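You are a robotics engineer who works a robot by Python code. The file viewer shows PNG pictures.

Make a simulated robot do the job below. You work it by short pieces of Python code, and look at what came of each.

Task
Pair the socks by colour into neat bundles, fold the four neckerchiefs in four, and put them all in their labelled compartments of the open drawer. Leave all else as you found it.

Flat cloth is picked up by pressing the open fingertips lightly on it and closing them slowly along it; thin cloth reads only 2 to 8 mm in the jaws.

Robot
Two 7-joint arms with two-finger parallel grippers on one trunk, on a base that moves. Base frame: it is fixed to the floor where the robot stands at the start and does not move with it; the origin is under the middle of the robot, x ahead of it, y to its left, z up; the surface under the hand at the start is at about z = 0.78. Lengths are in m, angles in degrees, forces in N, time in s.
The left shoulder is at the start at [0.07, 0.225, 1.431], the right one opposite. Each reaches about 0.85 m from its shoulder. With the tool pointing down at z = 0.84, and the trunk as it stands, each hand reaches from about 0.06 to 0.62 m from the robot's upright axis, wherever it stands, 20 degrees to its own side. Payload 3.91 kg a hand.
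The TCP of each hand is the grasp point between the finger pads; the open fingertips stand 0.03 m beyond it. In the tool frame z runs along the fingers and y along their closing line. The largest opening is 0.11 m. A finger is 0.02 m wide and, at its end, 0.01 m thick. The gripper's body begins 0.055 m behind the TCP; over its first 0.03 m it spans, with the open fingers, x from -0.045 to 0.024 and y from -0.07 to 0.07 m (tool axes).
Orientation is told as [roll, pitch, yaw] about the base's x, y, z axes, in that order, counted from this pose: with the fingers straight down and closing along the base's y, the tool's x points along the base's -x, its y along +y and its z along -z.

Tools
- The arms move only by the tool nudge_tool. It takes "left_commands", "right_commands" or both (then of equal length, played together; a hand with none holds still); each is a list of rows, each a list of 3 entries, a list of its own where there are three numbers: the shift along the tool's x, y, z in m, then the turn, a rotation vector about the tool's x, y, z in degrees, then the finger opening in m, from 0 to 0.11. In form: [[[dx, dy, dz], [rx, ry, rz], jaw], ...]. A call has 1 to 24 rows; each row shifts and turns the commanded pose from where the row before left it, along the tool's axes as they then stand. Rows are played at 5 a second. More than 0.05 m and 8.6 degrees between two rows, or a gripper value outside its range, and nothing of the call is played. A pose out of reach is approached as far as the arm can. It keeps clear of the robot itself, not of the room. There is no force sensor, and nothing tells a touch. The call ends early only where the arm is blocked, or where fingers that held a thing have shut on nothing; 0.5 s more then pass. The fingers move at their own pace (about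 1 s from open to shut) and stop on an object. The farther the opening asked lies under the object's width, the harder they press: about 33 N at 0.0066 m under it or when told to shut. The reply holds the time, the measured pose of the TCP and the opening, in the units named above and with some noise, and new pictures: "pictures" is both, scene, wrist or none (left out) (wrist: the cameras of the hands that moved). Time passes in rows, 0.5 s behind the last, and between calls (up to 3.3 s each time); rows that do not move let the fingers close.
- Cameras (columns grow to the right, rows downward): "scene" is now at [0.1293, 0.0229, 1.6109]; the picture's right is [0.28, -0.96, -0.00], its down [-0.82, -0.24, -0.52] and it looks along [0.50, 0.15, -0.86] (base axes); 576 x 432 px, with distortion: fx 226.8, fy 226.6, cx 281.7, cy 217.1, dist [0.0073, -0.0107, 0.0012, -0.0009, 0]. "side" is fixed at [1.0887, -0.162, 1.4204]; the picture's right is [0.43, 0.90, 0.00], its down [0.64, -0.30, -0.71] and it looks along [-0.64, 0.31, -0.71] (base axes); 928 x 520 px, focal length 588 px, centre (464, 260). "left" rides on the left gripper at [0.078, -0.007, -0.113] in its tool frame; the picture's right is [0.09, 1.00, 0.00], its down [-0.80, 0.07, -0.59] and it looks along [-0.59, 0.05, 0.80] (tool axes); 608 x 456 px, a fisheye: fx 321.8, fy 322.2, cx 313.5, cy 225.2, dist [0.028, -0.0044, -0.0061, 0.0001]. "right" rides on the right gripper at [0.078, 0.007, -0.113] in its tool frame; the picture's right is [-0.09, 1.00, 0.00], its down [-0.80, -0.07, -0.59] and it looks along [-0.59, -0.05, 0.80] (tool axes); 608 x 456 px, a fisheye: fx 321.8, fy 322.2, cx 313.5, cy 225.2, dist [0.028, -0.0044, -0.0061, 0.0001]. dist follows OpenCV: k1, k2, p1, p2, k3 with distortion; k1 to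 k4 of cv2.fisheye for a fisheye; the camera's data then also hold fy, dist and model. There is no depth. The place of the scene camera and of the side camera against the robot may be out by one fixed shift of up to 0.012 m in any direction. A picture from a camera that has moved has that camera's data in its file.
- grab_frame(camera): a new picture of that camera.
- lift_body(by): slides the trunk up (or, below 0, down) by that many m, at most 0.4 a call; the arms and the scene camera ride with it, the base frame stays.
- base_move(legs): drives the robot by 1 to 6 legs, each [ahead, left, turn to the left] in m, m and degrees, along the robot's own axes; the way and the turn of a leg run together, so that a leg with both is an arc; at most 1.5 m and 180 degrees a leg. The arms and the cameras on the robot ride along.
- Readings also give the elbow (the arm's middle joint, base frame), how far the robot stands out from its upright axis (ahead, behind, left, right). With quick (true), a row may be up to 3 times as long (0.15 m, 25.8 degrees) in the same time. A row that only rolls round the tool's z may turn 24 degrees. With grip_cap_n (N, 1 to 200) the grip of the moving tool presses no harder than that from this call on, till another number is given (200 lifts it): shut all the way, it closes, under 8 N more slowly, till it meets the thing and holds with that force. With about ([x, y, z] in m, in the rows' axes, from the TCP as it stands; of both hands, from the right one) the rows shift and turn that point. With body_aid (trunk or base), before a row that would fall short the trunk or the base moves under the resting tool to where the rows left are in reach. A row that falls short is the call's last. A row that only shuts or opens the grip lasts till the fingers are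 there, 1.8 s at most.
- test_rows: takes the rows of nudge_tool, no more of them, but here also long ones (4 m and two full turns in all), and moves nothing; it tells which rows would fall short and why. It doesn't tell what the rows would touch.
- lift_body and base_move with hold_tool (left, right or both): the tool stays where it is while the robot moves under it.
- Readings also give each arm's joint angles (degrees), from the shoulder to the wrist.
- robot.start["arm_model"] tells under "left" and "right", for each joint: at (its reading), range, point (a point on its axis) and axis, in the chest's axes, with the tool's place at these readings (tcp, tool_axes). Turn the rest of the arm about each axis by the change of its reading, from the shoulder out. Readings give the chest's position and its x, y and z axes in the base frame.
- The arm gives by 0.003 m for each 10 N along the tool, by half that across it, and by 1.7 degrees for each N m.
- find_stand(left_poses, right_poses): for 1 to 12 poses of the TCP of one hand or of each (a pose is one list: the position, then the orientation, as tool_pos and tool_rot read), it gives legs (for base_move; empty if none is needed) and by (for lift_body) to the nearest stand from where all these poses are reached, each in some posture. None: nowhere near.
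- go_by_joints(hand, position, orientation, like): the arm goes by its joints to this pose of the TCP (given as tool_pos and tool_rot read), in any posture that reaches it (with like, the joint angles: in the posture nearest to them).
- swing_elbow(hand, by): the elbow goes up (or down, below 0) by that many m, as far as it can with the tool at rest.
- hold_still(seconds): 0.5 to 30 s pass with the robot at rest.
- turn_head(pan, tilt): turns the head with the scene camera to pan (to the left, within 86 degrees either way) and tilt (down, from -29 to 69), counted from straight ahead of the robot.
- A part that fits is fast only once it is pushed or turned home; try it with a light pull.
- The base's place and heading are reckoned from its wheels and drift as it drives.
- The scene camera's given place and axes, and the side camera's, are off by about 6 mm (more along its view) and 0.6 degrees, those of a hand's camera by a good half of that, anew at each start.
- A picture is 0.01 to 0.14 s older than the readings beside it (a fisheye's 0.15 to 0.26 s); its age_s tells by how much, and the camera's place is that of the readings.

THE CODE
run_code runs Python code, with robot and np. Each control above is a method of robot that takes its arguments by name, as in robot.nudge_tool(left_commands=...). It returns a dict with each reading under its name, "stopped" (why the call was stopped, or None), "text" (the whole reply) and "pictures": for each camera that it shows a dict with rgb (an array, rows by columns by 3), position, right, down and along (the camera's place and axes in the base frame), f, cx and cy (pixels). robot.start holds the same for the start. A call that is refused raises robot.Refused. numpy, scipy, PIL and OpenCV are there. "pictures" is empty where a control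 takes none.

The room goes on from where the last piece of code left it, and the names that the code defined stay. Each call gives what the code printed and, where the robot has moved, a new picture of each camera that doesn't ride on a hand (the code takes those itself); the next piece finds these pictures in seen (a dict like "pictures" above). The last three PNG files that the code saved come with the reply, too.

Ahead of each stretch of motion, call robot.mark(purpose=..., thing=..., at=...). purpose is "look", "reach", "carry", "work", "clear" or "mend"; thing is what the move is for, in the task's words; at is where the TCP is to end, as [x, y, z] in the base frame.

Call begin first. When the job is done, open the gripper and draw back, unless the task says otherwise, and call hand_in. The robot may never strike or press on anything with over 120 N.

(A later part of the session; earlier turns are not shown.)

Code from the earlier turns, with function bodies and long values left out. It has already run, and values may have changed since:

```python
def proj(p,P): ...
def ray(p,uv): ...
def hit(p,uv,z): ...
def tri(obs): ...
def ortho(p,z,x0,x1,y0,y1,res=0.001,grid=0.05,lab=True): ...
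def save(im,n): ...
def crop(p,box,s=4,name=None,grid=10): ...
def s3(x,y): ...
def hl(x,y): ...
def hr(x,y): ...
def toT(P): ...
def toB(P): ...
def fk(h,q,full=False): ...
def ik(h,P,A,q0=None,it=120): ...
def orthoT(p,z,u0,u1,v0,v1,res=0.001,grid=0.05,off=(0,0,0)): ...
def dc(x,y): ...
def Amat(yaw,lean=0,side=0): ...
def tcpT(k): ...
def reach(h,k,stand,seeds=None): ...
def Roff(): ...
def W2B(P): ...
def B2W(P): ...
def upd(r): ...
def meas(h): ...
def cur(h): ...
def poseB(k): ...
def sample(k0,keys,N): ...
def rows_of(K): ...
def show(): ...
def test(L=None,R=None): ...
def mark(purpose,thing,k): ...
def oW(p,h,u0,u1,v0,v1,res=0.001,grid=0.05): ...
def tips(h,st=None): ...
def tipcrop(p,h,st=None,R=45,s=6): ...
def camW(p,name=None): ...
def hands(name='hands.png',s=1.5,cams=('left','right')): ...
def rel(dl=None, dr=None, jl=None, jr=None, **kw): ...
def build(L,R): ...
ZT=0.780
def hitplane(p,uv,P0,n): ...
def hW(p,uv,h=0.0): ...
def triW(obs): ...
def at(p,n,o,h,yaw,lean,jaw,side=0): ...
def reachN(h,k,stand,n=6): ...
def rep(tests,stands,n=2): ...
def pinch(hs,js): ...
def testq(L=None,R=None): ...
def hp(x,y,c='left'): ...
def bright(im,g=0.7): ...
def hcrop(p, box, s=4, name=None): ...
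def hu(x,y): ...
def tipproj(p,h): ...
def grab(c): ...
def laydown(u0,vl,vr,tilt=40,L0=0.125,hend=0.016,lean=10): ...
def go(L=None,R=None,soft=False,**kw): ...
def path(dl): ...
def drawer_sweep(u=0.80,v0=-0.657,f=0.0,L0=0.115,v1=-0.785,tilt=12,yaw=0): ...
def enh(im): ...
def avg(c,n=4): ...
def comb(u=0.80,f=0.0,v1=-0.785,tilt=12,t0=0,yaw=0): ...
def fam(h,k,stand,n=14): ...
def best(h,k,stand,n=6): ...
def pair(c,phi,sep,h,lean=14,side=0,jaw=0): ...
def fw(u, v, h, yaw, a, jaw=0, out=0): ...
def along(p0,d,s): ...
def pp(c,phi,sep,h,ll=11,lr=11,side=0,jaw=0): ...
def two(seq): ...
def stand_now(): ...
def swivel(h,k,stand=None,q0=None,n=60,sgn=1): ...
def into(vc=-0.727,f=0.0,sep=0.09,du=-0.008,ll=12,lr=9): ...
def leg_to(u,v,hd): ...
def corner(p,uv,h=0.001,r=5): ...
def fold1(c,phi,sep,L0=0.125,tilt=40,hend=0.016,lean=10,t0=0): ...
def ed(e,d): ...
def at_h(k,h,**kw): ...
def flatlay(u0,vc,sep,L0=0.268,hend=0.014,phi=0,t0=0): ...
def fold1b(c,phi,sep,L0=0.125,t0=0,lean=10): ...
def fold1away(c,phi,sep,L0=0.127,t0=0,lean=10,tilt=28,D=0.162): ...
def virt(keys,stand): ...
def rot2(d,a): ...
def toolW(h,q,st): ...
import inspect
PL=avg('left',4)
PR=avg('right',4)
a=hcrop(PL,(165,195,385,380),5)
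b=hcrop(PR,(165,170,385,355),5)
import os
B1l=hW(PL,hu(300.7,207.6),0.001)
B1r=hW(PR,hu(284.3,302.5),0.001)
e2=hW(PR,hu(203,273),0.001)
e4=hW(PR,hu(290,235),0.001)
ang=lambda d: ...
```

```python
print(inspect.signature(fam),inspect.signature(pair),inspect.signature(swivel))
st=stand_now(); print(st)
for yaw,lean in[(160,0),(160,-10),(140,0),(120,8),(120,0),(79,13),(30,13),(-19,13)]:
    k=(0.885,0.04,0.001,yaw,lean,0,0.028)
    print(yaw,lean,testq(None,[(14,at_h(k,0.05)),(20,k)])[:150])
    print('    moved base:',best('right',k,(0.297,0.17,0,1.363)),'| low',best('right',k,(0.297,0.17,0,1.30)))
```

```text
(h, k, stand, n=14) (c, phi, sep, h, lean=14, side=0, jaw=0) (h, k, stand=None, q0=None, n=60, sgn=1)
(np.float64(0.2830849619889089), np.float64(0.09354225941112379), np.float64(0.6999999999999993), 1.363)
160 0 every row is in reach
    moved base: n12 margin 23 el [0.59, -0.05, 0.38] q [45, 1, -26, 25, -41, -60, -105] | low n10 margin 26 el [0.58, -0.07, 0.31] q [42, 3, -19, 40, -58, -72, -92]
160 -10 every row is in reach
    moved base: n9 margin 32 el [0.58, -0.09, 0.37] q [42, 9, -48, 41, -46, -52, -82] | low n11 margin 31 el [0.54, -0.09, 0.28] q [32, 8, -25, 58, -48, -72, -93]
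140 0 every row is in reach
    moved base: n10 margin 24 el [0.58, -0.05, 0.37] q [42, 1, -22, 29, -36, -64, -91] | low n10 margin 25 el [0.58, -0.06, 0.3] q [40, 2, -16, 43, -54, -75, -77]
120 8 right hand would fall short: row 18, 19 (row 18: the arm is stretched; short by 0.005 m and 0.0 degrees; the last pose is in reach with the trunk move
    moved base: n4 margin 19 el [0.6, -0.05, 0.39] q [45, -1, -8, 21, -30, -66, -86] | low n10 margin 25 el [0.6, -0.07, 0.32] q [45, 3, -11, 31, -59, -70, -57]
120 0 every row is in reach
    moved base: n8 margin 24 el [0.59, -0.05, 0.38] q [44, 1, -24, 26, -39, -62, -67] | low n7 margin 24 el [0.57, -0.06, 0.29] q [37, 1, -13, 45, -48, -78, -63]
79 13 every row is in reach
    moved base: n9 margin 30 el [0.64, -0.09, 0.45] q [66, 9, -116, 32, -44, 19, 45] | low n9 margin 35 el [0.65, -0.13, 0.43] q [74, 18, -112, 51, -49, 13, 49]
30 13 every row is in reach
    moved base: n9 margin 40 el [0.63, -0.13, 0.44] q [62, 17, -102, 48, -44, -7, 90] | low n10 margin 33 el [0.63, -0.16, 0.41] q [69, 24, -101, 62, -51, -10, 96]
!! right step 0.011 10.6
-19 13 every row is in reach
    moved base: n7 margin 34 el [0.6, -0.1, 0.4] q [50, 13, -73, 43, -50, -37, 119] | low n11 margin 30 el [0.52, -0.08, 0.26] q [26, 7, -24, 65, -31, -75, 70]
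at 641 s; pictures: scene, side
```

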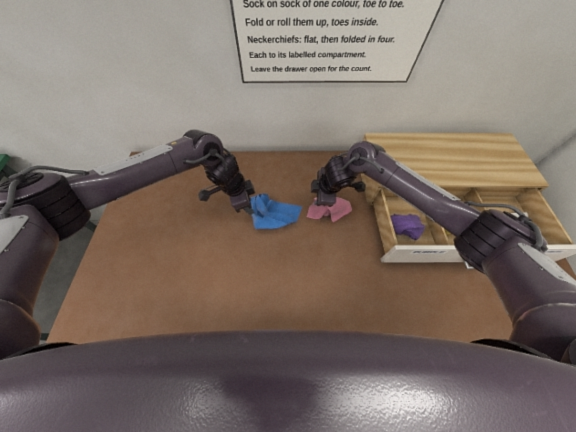

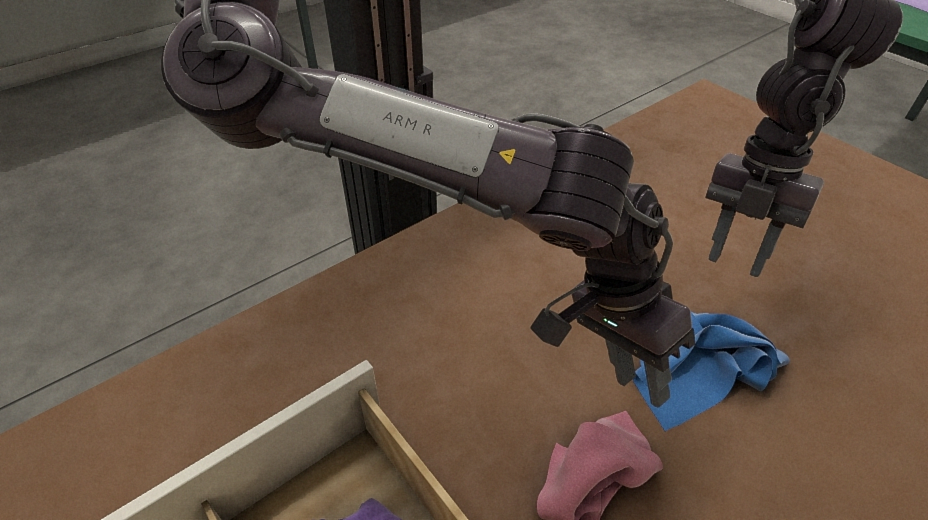

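```python
kB=(0.8915,0.0428,0.0003,158,-10,0,0.026)
R=[(6,(0.884,0.020,0.075,125,-2,-8,0.03)),(11,(0.8915,0.041,0.035,155,-9,0,0.026)),(14,at_h(kB,0.012))]
print(testq(None,R+[(16,kB)]))
mark('reach','blue neckerchief',kB)
go(None,R); show()
PR=avg('right',3)
save(enh(hcrop(PR,(190,190,410,370),5)),'ca.png')
save(bright(oW(PR,0.001,0.82,0.96,-0.04,0.12,res=0.0002,grid=0.01)),'cb.png')
```

```text
every row is in reach
   right off [ 2.9  2.  -2. ] [-0.   0.2 -0.1] w 0.0253
left uvh [0.8299 0.206  0.1101] ypr [-74.9  12.2   4.3] w 0.0402 q [64.8, 30.0, -85.5, 74.6, -62.5, -15.0, 52.4]
right uvh [0.8944 0.0448 0.01  ] ypr [ 1.58e+02 -9.80e+00 -1.00e-01] w 0.0253 q [58.2, -11.8, -65.4, 5.3, -46.0, -33.2, -71.9]
t 643.9 base [0.283 0.093] 0.7 chest z 1.3632 stopped None
at 644 s; pictures: scene, side, ca.png, cb.png
```

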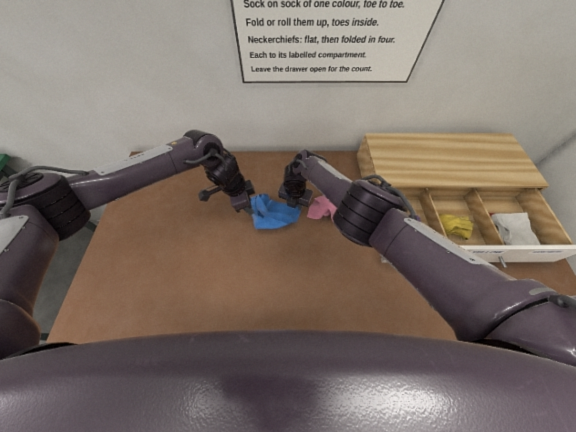

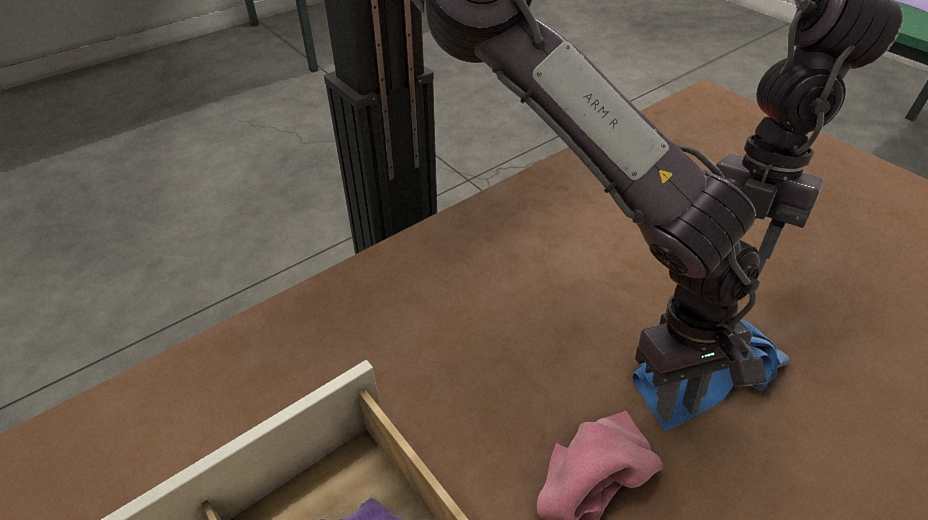

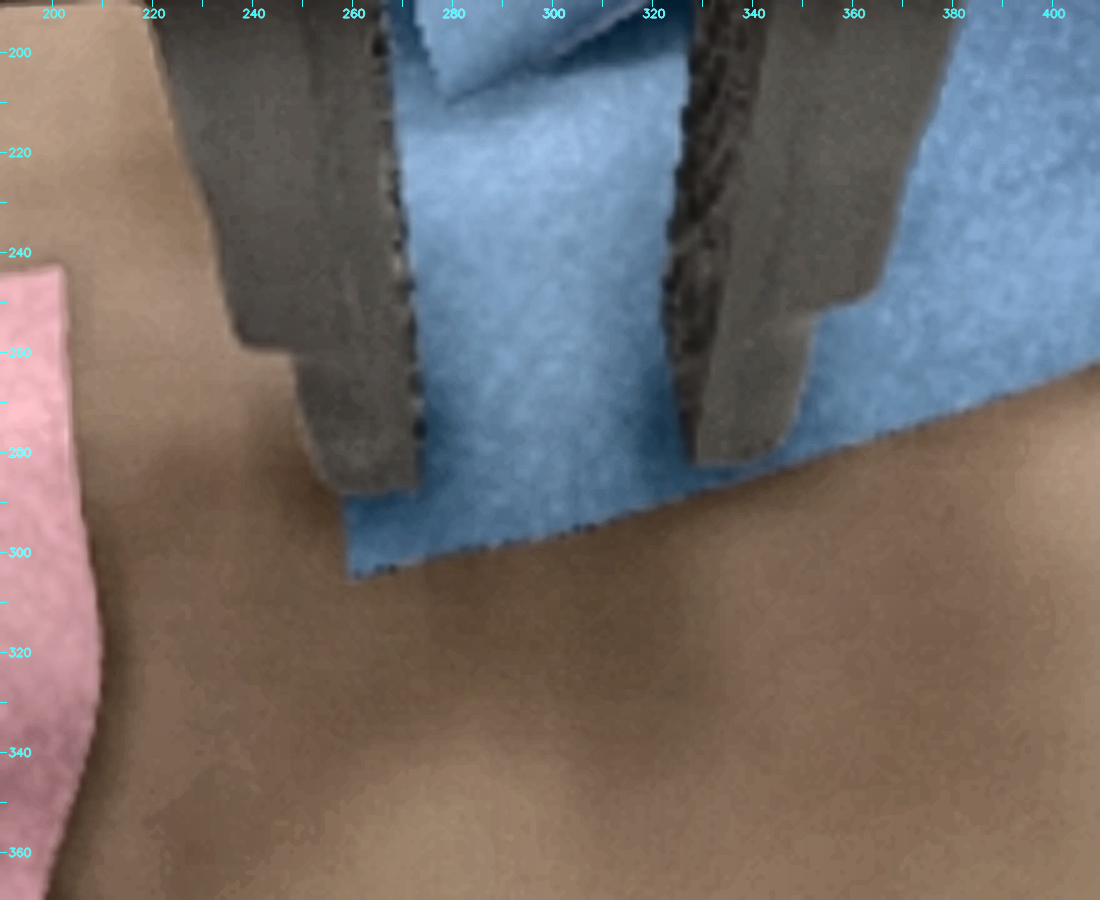

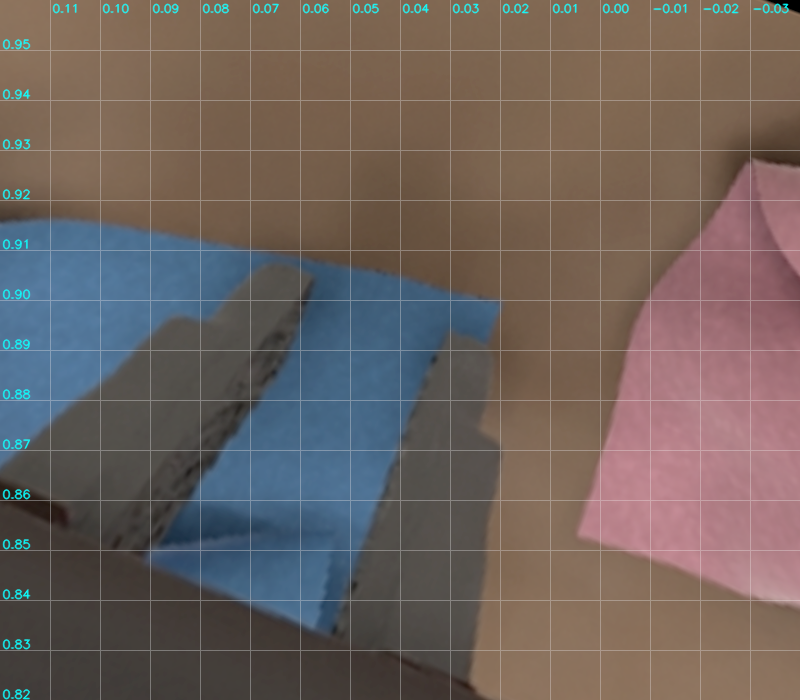

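```python
upd(robot.lift_body(by=-0.03,hold_tool='both')); show()
kB=(0.8905,0.0432,0.0003,158,-10,0,0.026)
print(testq(None,[(3,kB)]))
```

```text
left uvh [0.8301 0.2058 0.1108] ypr [-74.9  12.2   4.3] w 0.0402 q [68.1, 31.5, -85.3, 78.4, -65.9, -14.0, 55.8]
right uvh [0.8924 0.0435 0.0114] ypr [ 1.58e+02 -9.80e+00 -1.00e-01] w 0.0253 q [59.7, -2.4, -75.0, 25.6, -58.0, -32.1, -53.1]
t 645.3 base [0.283 0.094] 0.7 chest z 1.3327 stopped None
every row is in reach
at 645 s; pictures: scene, side
```

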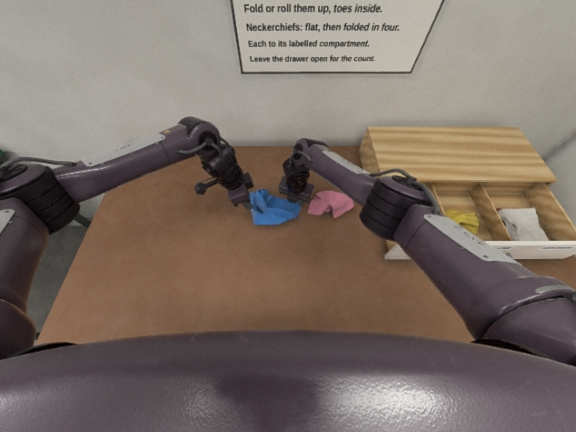

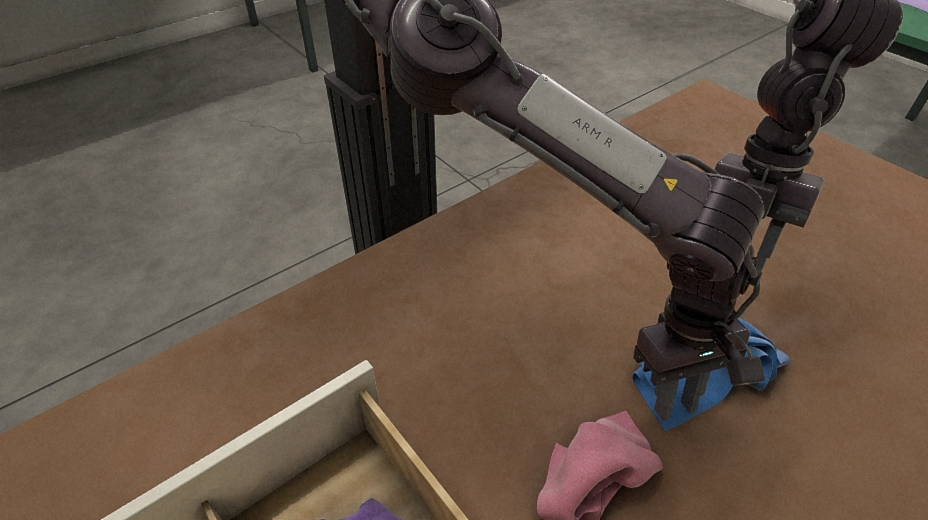

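```python
mark('reach','blue neckerchief',kB)
go(None,[(3,kB)]); show()
pinch('r',[0.02,0.012,0])
PR=avg('right',3)
save(enh(hcrop(PR,(190,190,410,370),5)),'ca.png')
```

```text
right off [0.8 1.2 2.6] [ 0.1 -0.2  0. ] w 0.0253
left uvh [0.8295 0.2057 0.1105] ypr [-74.9  12.2   4.3] w 0.0402 q [68.0, 31.4, -85.3, 78.2, -65.8, -14.0, 55.7]
right uvh [0.8913 0.0444 0.0029] ypr [158.1 -10.2   0. ] w 0.0253 q [59.1, -3.9, -75.4, 22.8, -56.0, -31.6, -54.8]
t 646.3 base [0.283 0.093] 0.7 chest z 1.3328 stopped None
pinch 0.0402 0.002 2.0
at 648 s; pictures: scene, side, ca.png
```

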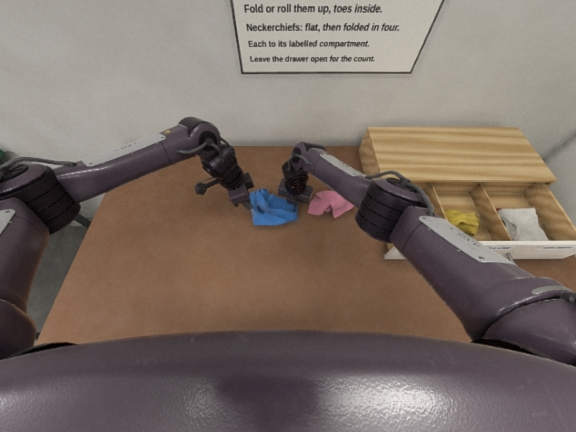

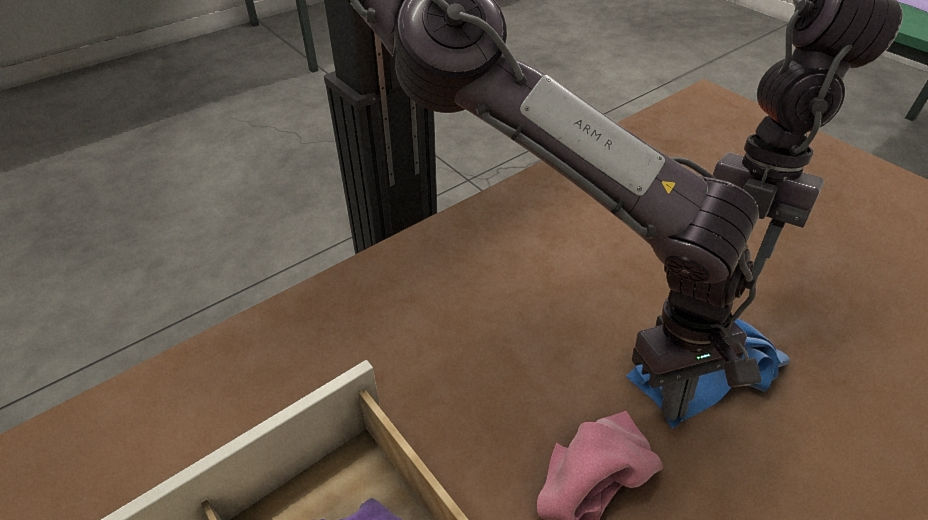

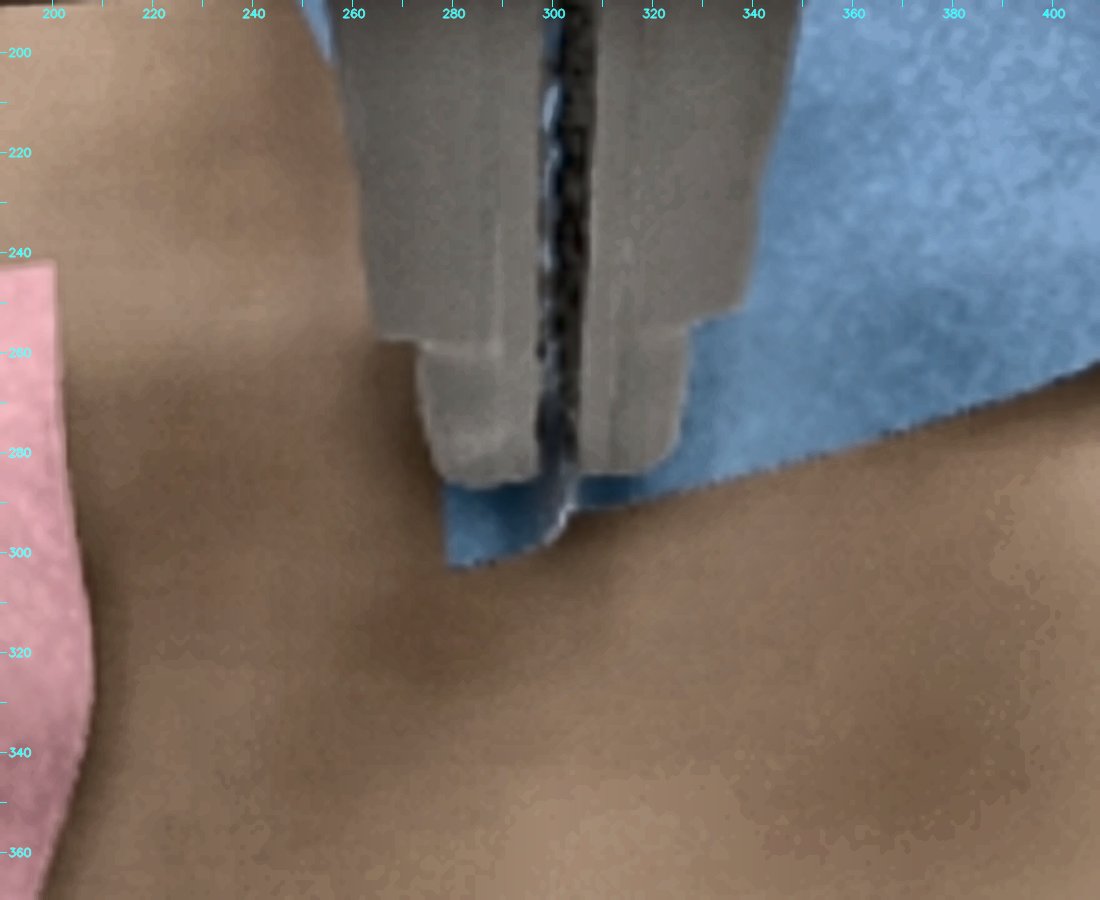

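```python
kR=(0.885,0.055,0.17,115,0,-8,0)
R=[(3,(0.891,0.044,0.025,156,-9,0,0)),(8,(0.889,0.048,0.10,137,-5,-4,0)),(13,kR)]
L=[(3,(0.82,0.215,0.113,-74,13,4,0.04)),(13,(0.765,0.265,0.13,-62,22,0,0.034))]
print(testq(L,R))
mark('work','blue neckerchief',kR)
go(L,R); show()
PL=avg('left',3); PD=avg('side',3); PR=avg('right',3); PS=avg('scene',4)
save(enh(hcrop(PL,(130,170,450,400),3)),'ca.png')
save(enh(bright(crop(PD,(600,230,820,440),4))),'cb.png')
save(enh(bright(crop(PS,(230,150,350,250),8))),'cc.png')
```

```text
every row is in reach
   left off [0.7 0.  0.2] [-0.3 -0.1 -0.3] w 0.0342
   right off [-1.8 -1.8  1.3] [-0.2  0.2  0.1] w 0.002
left uvh [0.7657 0.265  0.1302] ypr [-62.3  21.9  -0.3] w 0.0342 q [59.5, 55.0, -78.7, 101.1, -58.2, -10.5, 63.9]
right uvh [0.8832 0.0532 0.1713] ypr [114.8   0.2  -7.9] w 0.002 q [68.9, 11.1, -66.7, 55.4, -84.3, -29.6, 12.6]
t 651.3 base [0.283 0.094] 0.7 chest z 1.3324 stopped None
at 652 s; pictures: scene, side, ca.png, cb.png, cc.png
```

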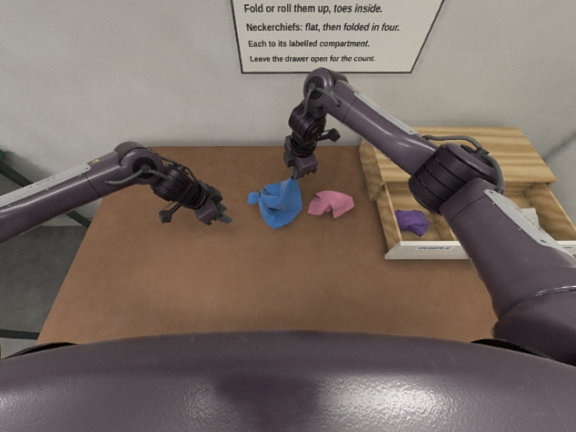

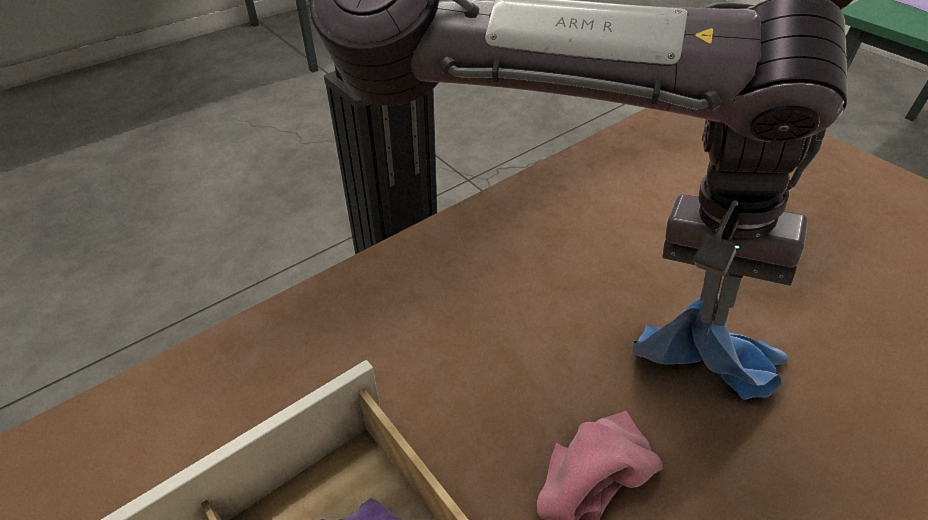

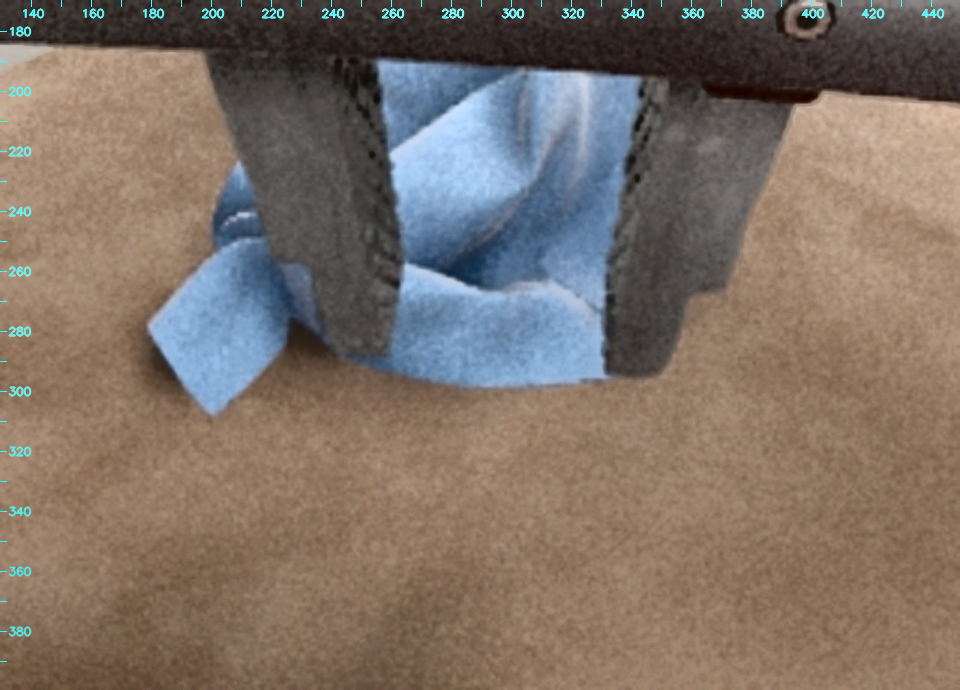

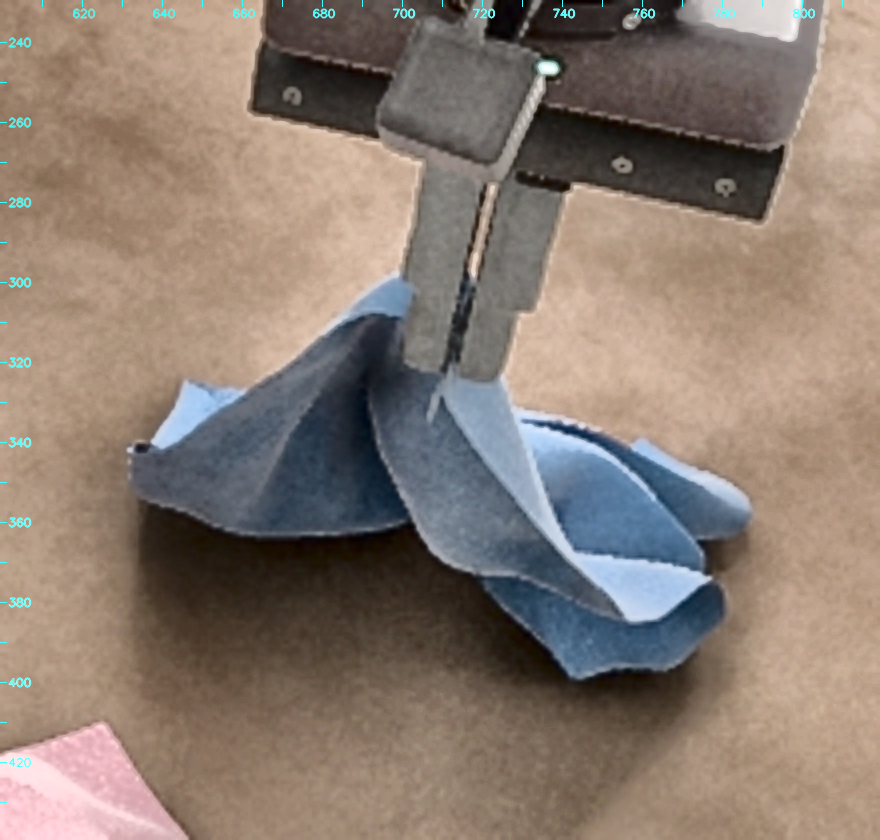

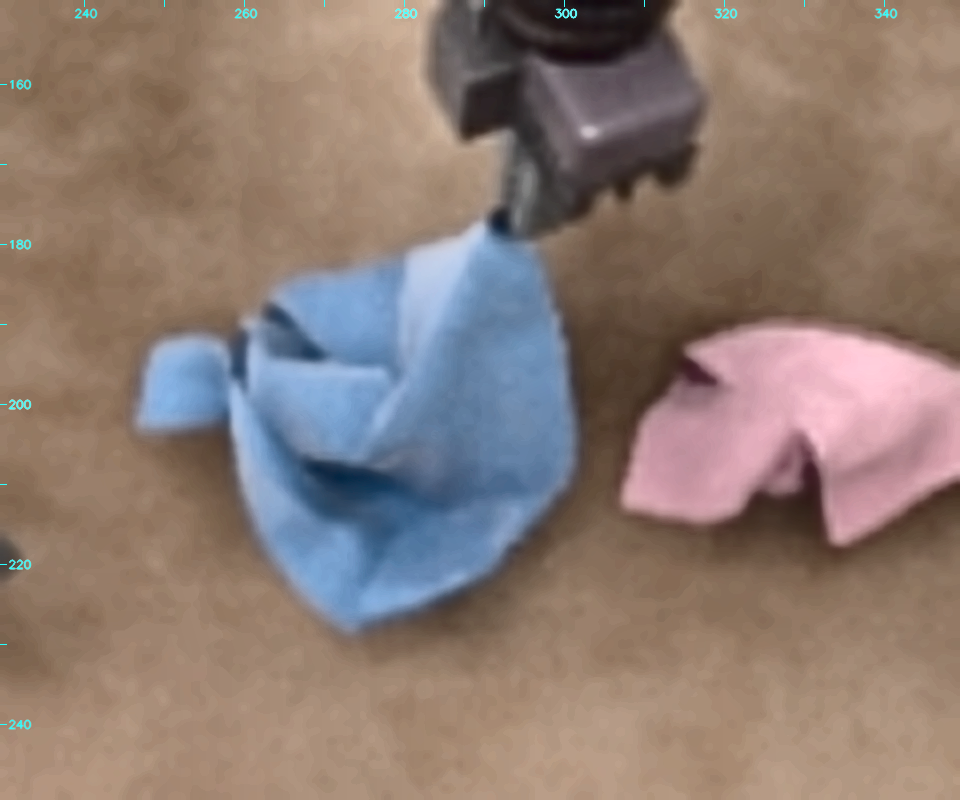

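```python
kR=(0.865,0.085,0.31,92,8,-24,0)
R=[(5,(0.875,0.07,0.24,104,4,-16,0)),(10,kR)]
print(testq(None,R))
mark('work','blue neckerchief',kR)
go(None,R); show()
def views(bl=(130,170,450,400),bd=(600,180,860,440),bs=(220,130,340,250)):
    global PL,PD,PR,PS
    PL=avg('left',3); PD=avg('side',3); PR=avg('right',3); PS=avg('scene',4)
    A=enh(hcrop(PL,bl,3)); B=enh(bright(crop(PD,bd,4))); C=enh(bright(crop(PS,bs,8)))
    save(A,'ca.png'); save(B,'cb.png'); save(C,'cc.png')
views()
```

```text
every row is in reach
   right off [-0.3  0.1 -0.5] [-0.1  0.1  0.1] w 0.002
left uvh [0.7653 0.2649 0.1304] ypr [-61.8  21.9  -0.3] w 0.0342 q [59.8, 55.1, -79.4, 101.2, -57.8, -10.6, 64.4]
right uvh [0.8647 0.0851 0.3095] ypr [ 91.9   8.1 -23.9] w 0.002 q [90.2, 23.1, -84.8, 90.8, -77.9, -18.7, 65.4]
t 654.0 base [0.283 0.094] 0.7 chest z 1.3336 stopped None
at 655 s; pictures: scene, side, ca.png, cb.png, cc.png
```

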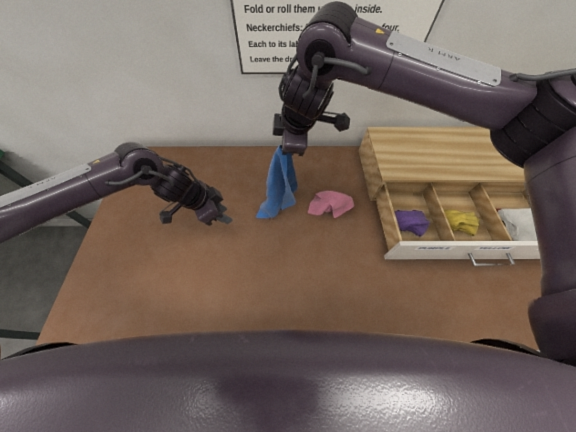

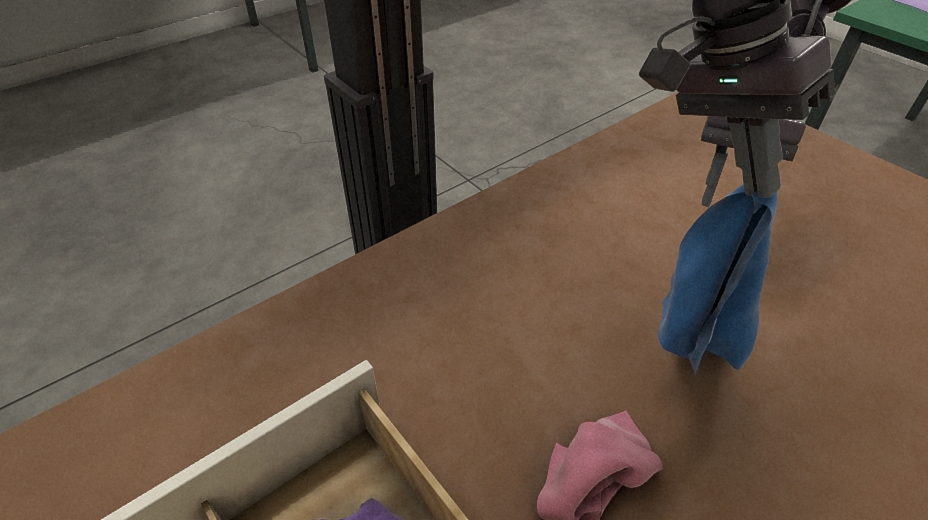

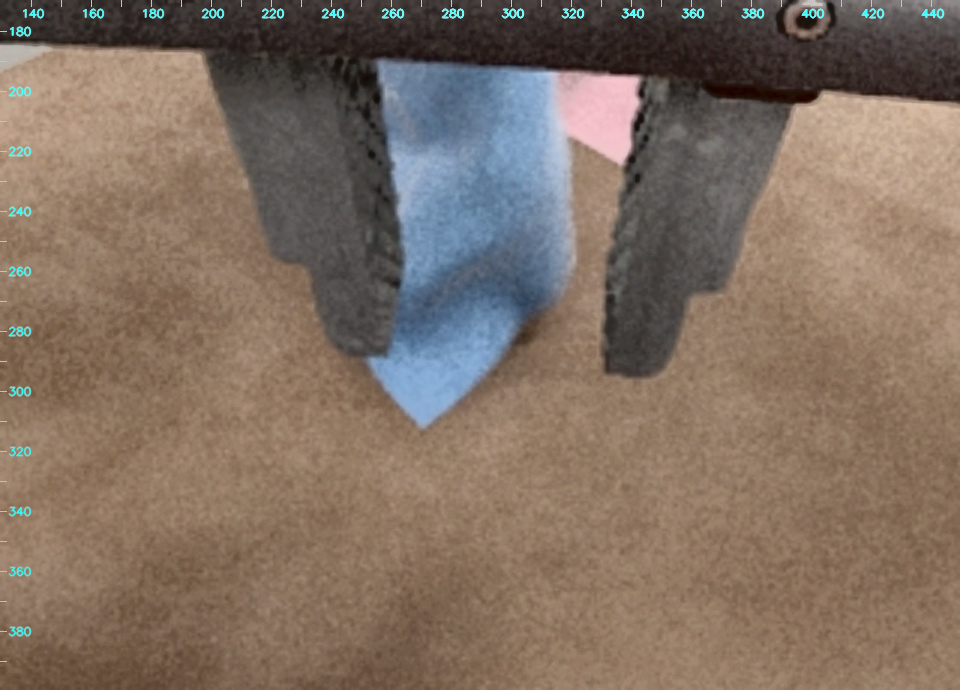

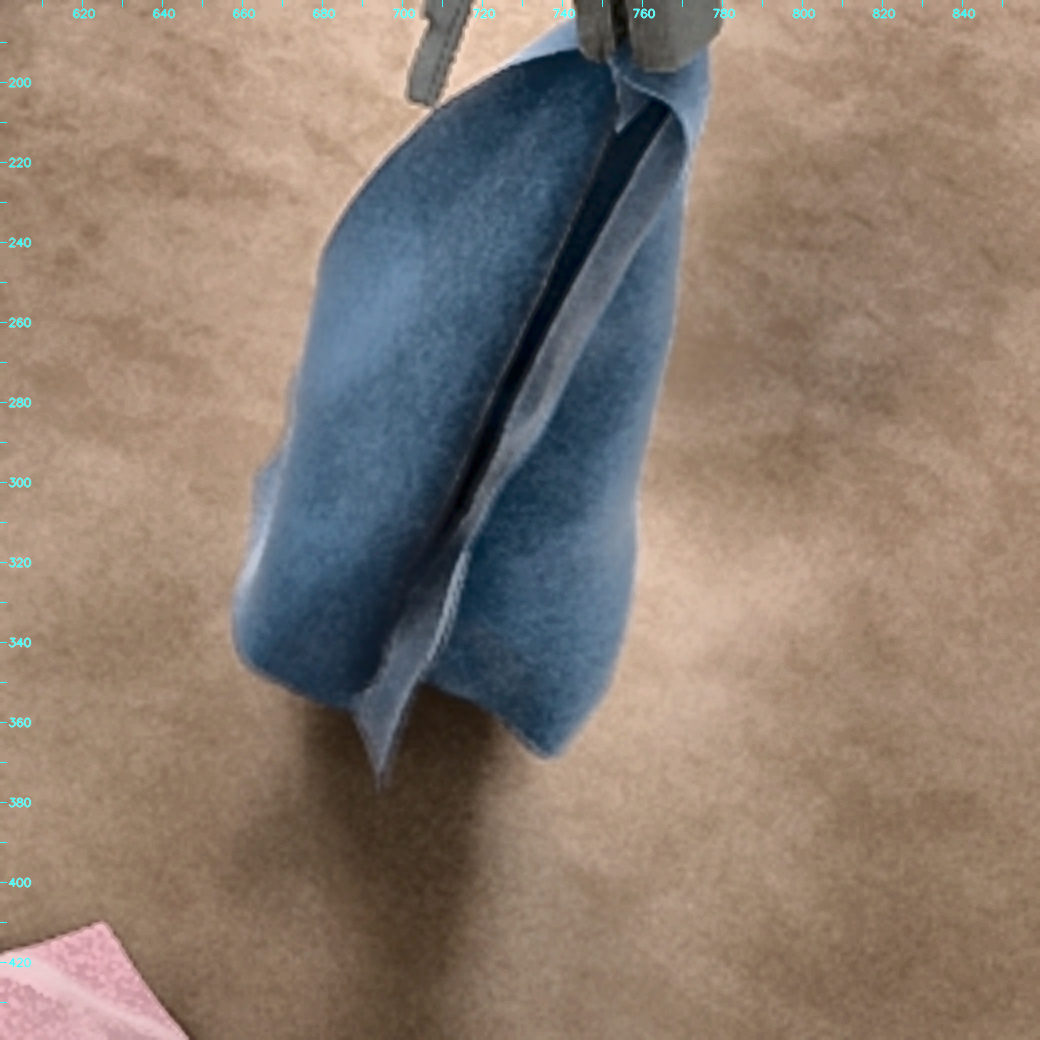

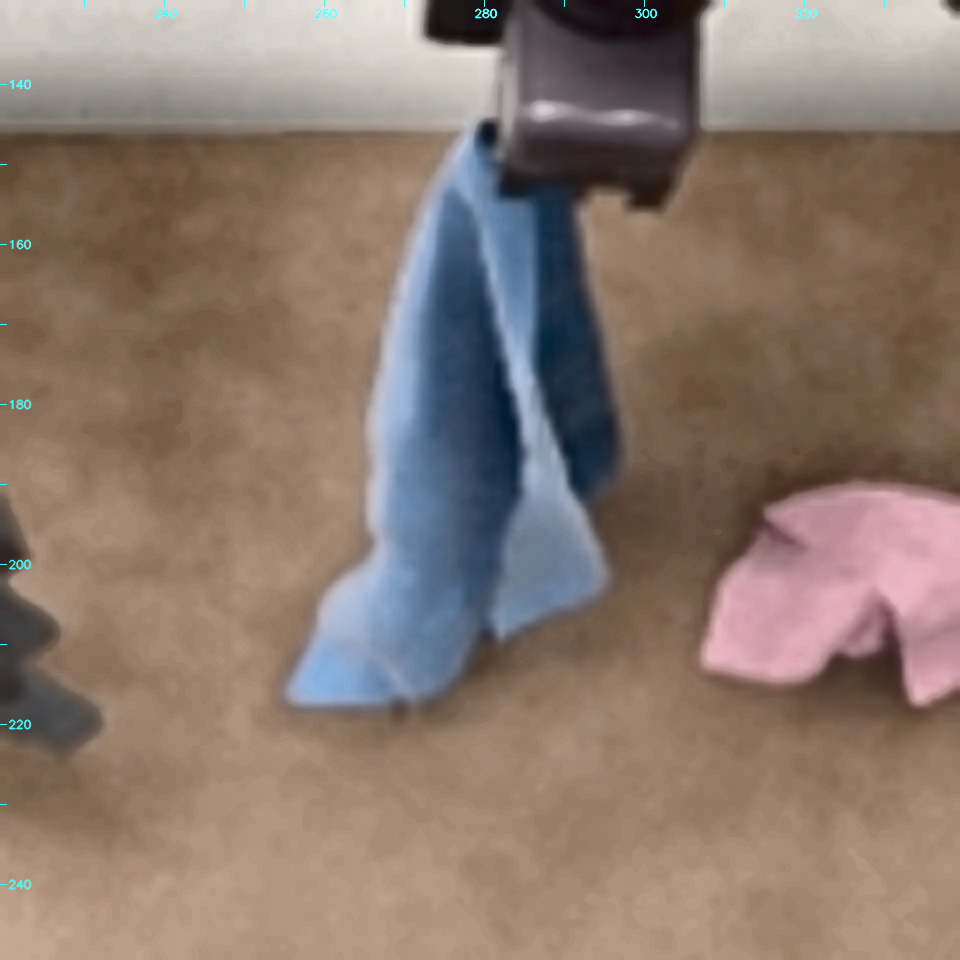

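```python
save(enh(hcrop(PR,(170,170,470,455),3)),'ca.png')
print('B3',hW(PL,hu(270,312),0.001))
print('tip side/scene a',triW([(PD,(694.5,377)),(PS,(295.3,202))]))
print('tip side/scene b',triW([(PD,(694.5,377)),(PS,(297,188))]))
print('side 659,343 / scene a',triW([(PD,(659,343)),(PS,(295.3,202))]))
print('side 659,343 / scene c',triW([(PD,(659,343)),(PS,(281.5,209))]))
print('side 736,369 / scene b',triW([(PD,(736,369)),(PS,(297,188))]))
```

```text
B3 [0.8337 0.1934]
tip side/scene a (array([0.8822, 0.0568, 0.0354]), [0.0049, 0.0049])
tip side/scene b (array([0.9002, 0.0413, 0.0766]), [0.0118, 0.0118])
side 659,343 / scene a (array([0.8433, 0.049 , 0.074 ]), [0.0102, 0.0102])
side 659,343 / scene c (array([0.8335, 0.0907, 0.0322]), [0.0185, 0.0185])
side 736,369 / scene b (array([0.9135, 0.0562, 0.0864]), [0.0105, 0.0105])
at 655 s; pictures: ca.png
```

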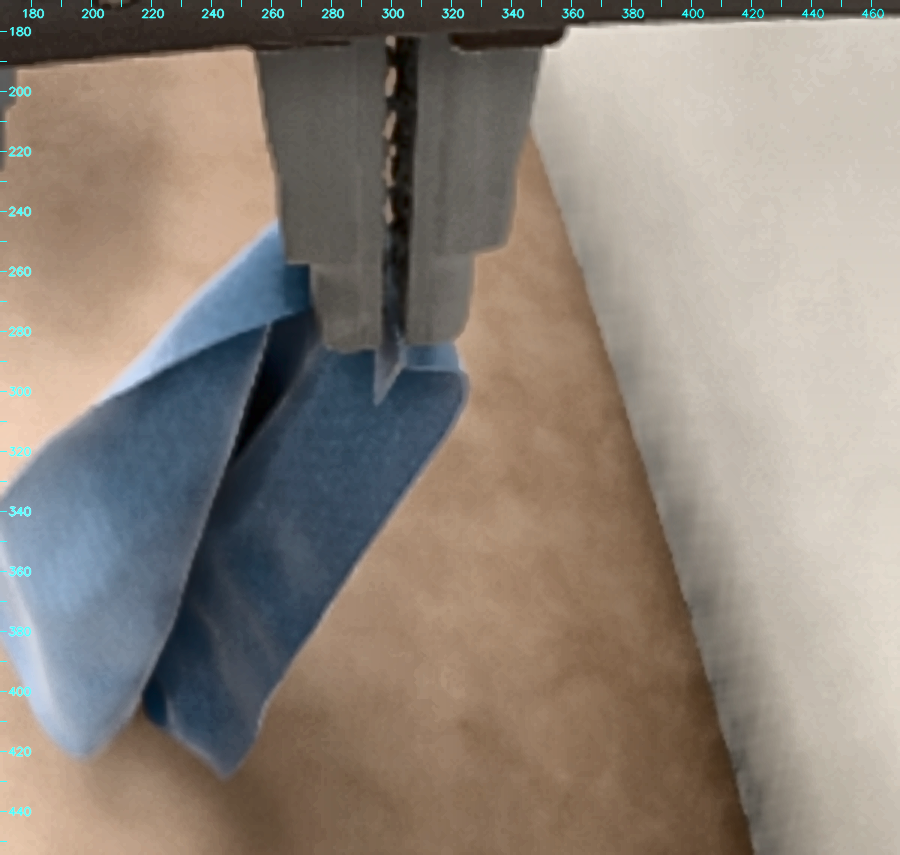

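```python
def shifted(p,d):
    q=dict(p); q['position']=np.array(p['position'])+Roff()@np.array(d,float); return q
PDs=shifted(PD,(0,0.017,0))
# offsets of the fixed cameras, from things of known place
print('P1 side',hW(PDs,(625.3,410.3),0.001),'scene',hW(PS,(307,212.8),0.001),'true (0.853,0.004)')
print('B3 scene',hW(PS,(255,217.5),0.001),'true (0.834,0.193)')
PSs=shifted(PS,(0,-0.012,0))
print('B2 R+D',triW([(PR,hu(197,421)),(PDs,(660,344))]))
print('B2 R+S',triW([(PR,hu(197,421)),(PSs,(295.3,202))]))
print('B2 D+S',triW([(PDs,(660,344)),(PSs,(295.3,202))]))
print('B4 R+D',triW([(PR,hu(245,427)),(PDs,(694.5,377))]))
print('B4 R+S',triW([(PR,hu(245,427)),(PSs,(297,188))]))
print('neck S+D',triW([(PSs,(281.5,209)),(PDs,(688,356))]))
print('bulge R+D',triW([(PR,hu(168,342)),(PDs,(680,240))]))
save(enh(hcrop(PR,(130,260,330,455),5)),'ca.png')
PS8=avg('scene',12); save(enh(bright(crop(PS8,(250,140,310,225),12))),'cc.png')
```

```text
P1 side [ 0.8528 -0.018 ] scene [0.8526 0.0082] true (0.853,0.004)
B3 scene [0.8295 0.202 ] true (0.834,0.193)
B2 R+D (array([0.8433, 0.0548, 0.0632]), [0.0097, 0.0097])
B2 R+S (array([0.8445, 0.0501, 0.0906]), [0.0059, 0.0059])
B2 D+S (array([0.8442, 0.0405, 0.0786]), [0.0056, 0.0056])
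B4 R+D (array([0.8969, 0.0504, 0.0607]), [0.0098, 0.0098])
B4 R+S (array([0.888 , 0.0434, 0.1109]), [0.0046, 0.0046])
neck S+D (array([0.8568, 0.0927, 0.0204]), [0.0009, 0.0009])
bulge R+D (array([0.8043, 0.0893, 0.1885]), [0.007, 0.007])
at 655 s; pictures: ca.png, cc.png
```

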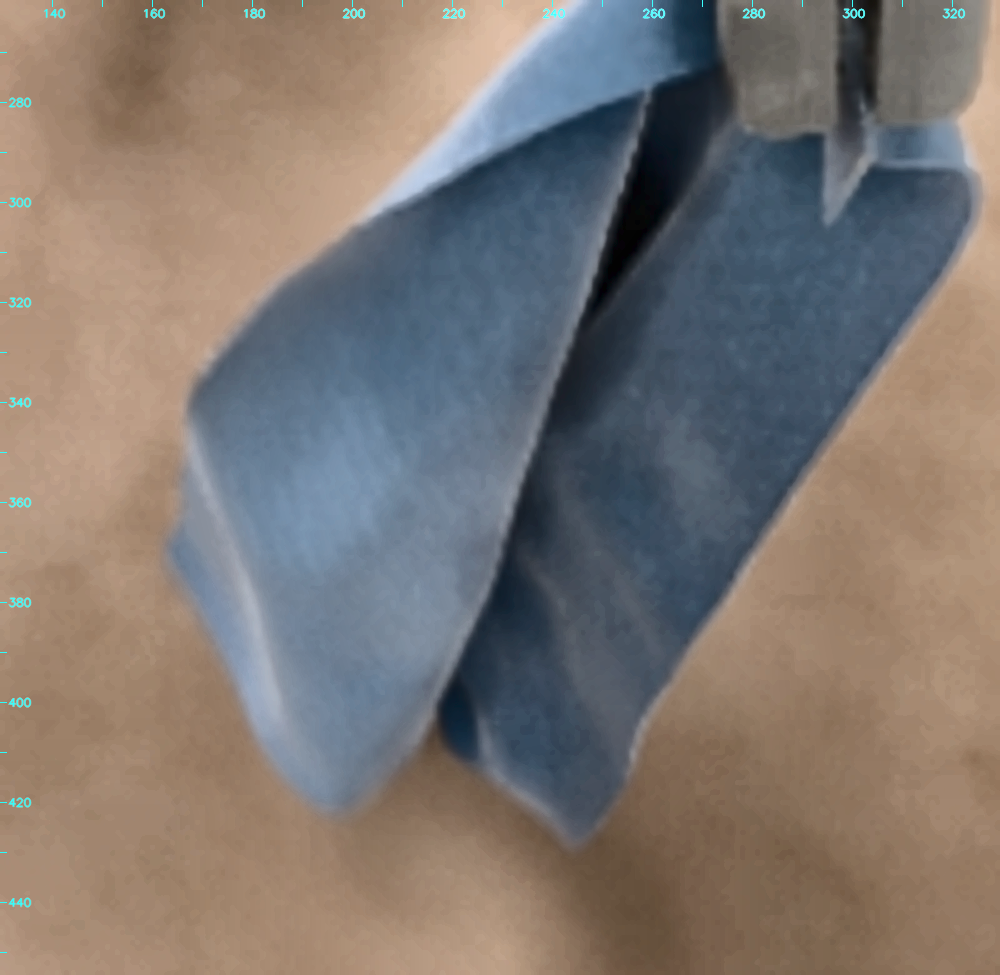

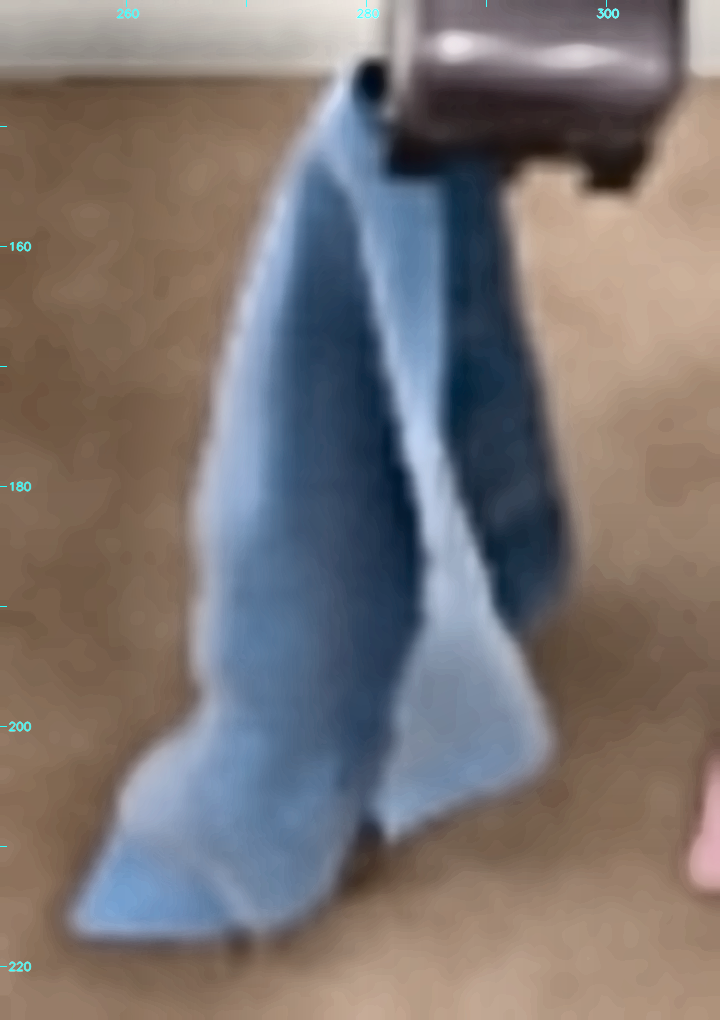

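```python
def camS(p,d):
    c=dict(camW(p)); c['position']=np.array(c['position'],float)+np.array(d); return c
def tri2(obs):
    X,e=tri(obs); return (X-[0,0,ZT]).round(4),e
cD=camS(PD,(0,0.021,0)); cS=camS(PS,(0.002,-0.006,0)); cR=camW(PR); cL=camW(PL)
print('P1',hit(cD,(625.3,410.3),ZT+0.001)[:2])
print('B2 R+S',tri2([(cR,hu(163,370)),(cS,(281.7,209.5))]))
print('bend R+S',tri2([(cR,hu(197,422)),(cS,(295.3,202))]),'R+D',tri2([(cR,hu(197,422)),(cD,(660,344))]))
print('B4 R+D',tri2([(cR,hu(245,428)),(cD,(694.5,377))]))
print('bulge R+D',tri2([(cR,hu(168,340)),(cD,(681,238))]),'R+S',tri2([(cR,hu(168,340)),(cS,(284,180))]))
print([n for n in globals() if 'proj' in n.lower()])
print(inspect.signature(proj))
```

```text
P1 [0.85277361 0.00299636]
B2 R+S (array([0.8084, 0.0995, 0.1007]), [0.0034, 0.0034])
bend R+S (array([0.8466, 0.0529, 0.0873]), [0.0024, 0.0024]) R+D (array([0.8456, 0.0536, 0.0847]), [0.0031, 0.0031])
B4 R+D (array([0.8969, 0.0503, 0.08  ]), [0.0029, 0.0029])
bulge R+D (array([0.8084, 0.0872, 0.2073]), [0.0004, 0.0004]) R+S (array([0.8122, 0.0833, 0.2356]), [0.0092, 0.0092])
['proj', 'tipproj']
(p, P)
at 655 s; pictures: none, as the robot has not moved
```

```python
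def pj(c,X):
    return np.array(proj(c,np.array([X[0],X[1],X[2]+ZT]))).round(1)
def up(uv): return (607-uv[0],455-uv[1])
for X in[(0.808,0.0995,0.10),(0.80,0.105,0.07),(0.846,0.053,0.086)]:
    print(X,'left',up(np.ravel(pj(cL,X))),'side',pj(cD,X),'scene',pj(cS,X),'right',up(np.ravel(pj(cR,X))))
print('left cam',cL['position']-[0,0,ZT])
for px in[(320,255),(317,220),(314,195)]:
    print(px,[hW(PL,hu(*px),h) for h in(0.02,0.05,0.08,0.11)])
for yaw,lean in[(-45,50),(-45,65),(-30,60),(-30,75)]:
    k=(0.82,0.086,0.11,yaw,lean,0,0.04)
    print(yaw,lean,testq([(12,k)],None)[:160],'|',best('left',k,stand_now()))
```

```text
(0.808, 0.0995, 0.1) left (np.float64(346.8), np.float64(194.8)) side [664.2 297.9] scene [280.9 209.1] right (np.float64(160.60000000000002), np.float64(372.8))
(0.8, 0.105, 0.07) left (np.float64(348.1), np.float64(225.5)) side [656.1 307.8] scene [279.2 215.8] right (np.float64(152.5), np.float64(375.8))
(0.846, 0.053, 0.086) left (np.float64(332.3), np.float64(183.39999999999998)) side [663.  343.9] scene [294.7 202. ] right (np.float64(195.10000000000002), np.float64(424.0))
left cam [0.70161879 0.37230438 0.2348882 ]
(320, 255) [array([0.8287, 0.1039]), array([0.811 , 0.1414]), array([0.7932, 0.1788]), array([0.7755, 0.2163])]
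(317, 220) [array([0.8704, 0.0364]), array([0.8469, 0.0833]), array([0.8233, 0.1302]), array([0.7997, 0.1771])]
(314, 195) [array([ 0.9122, -0.029 ]), array([0.8828, 0.0271]), array([0.8534, 0.0831]), array([0.824 , 0.1391])]
-45 50 every row is in reach | n8 margin 49 el [0.45, 0.45, 0.3] q [17, 28, -46, 95, -25, -29, 37]
-45 65 every row is in reach | n8 margin 52 el [0.46, 0.49, 0.33] q [24, 37, -66, 92, 0, -10, 41]
-30 60 every row is in reach | n9 margin 48 el [0.46, 0.47, 0.32] q [24, 33, -71, 96, 13, -29, 43]
-30 75 every row is in reach | n9 margin 53 el [0.43, 0.45, 0.3] q [16, 30, -70, 89, 27, -9, 35]
at 655 s; pictures: scene, side
```

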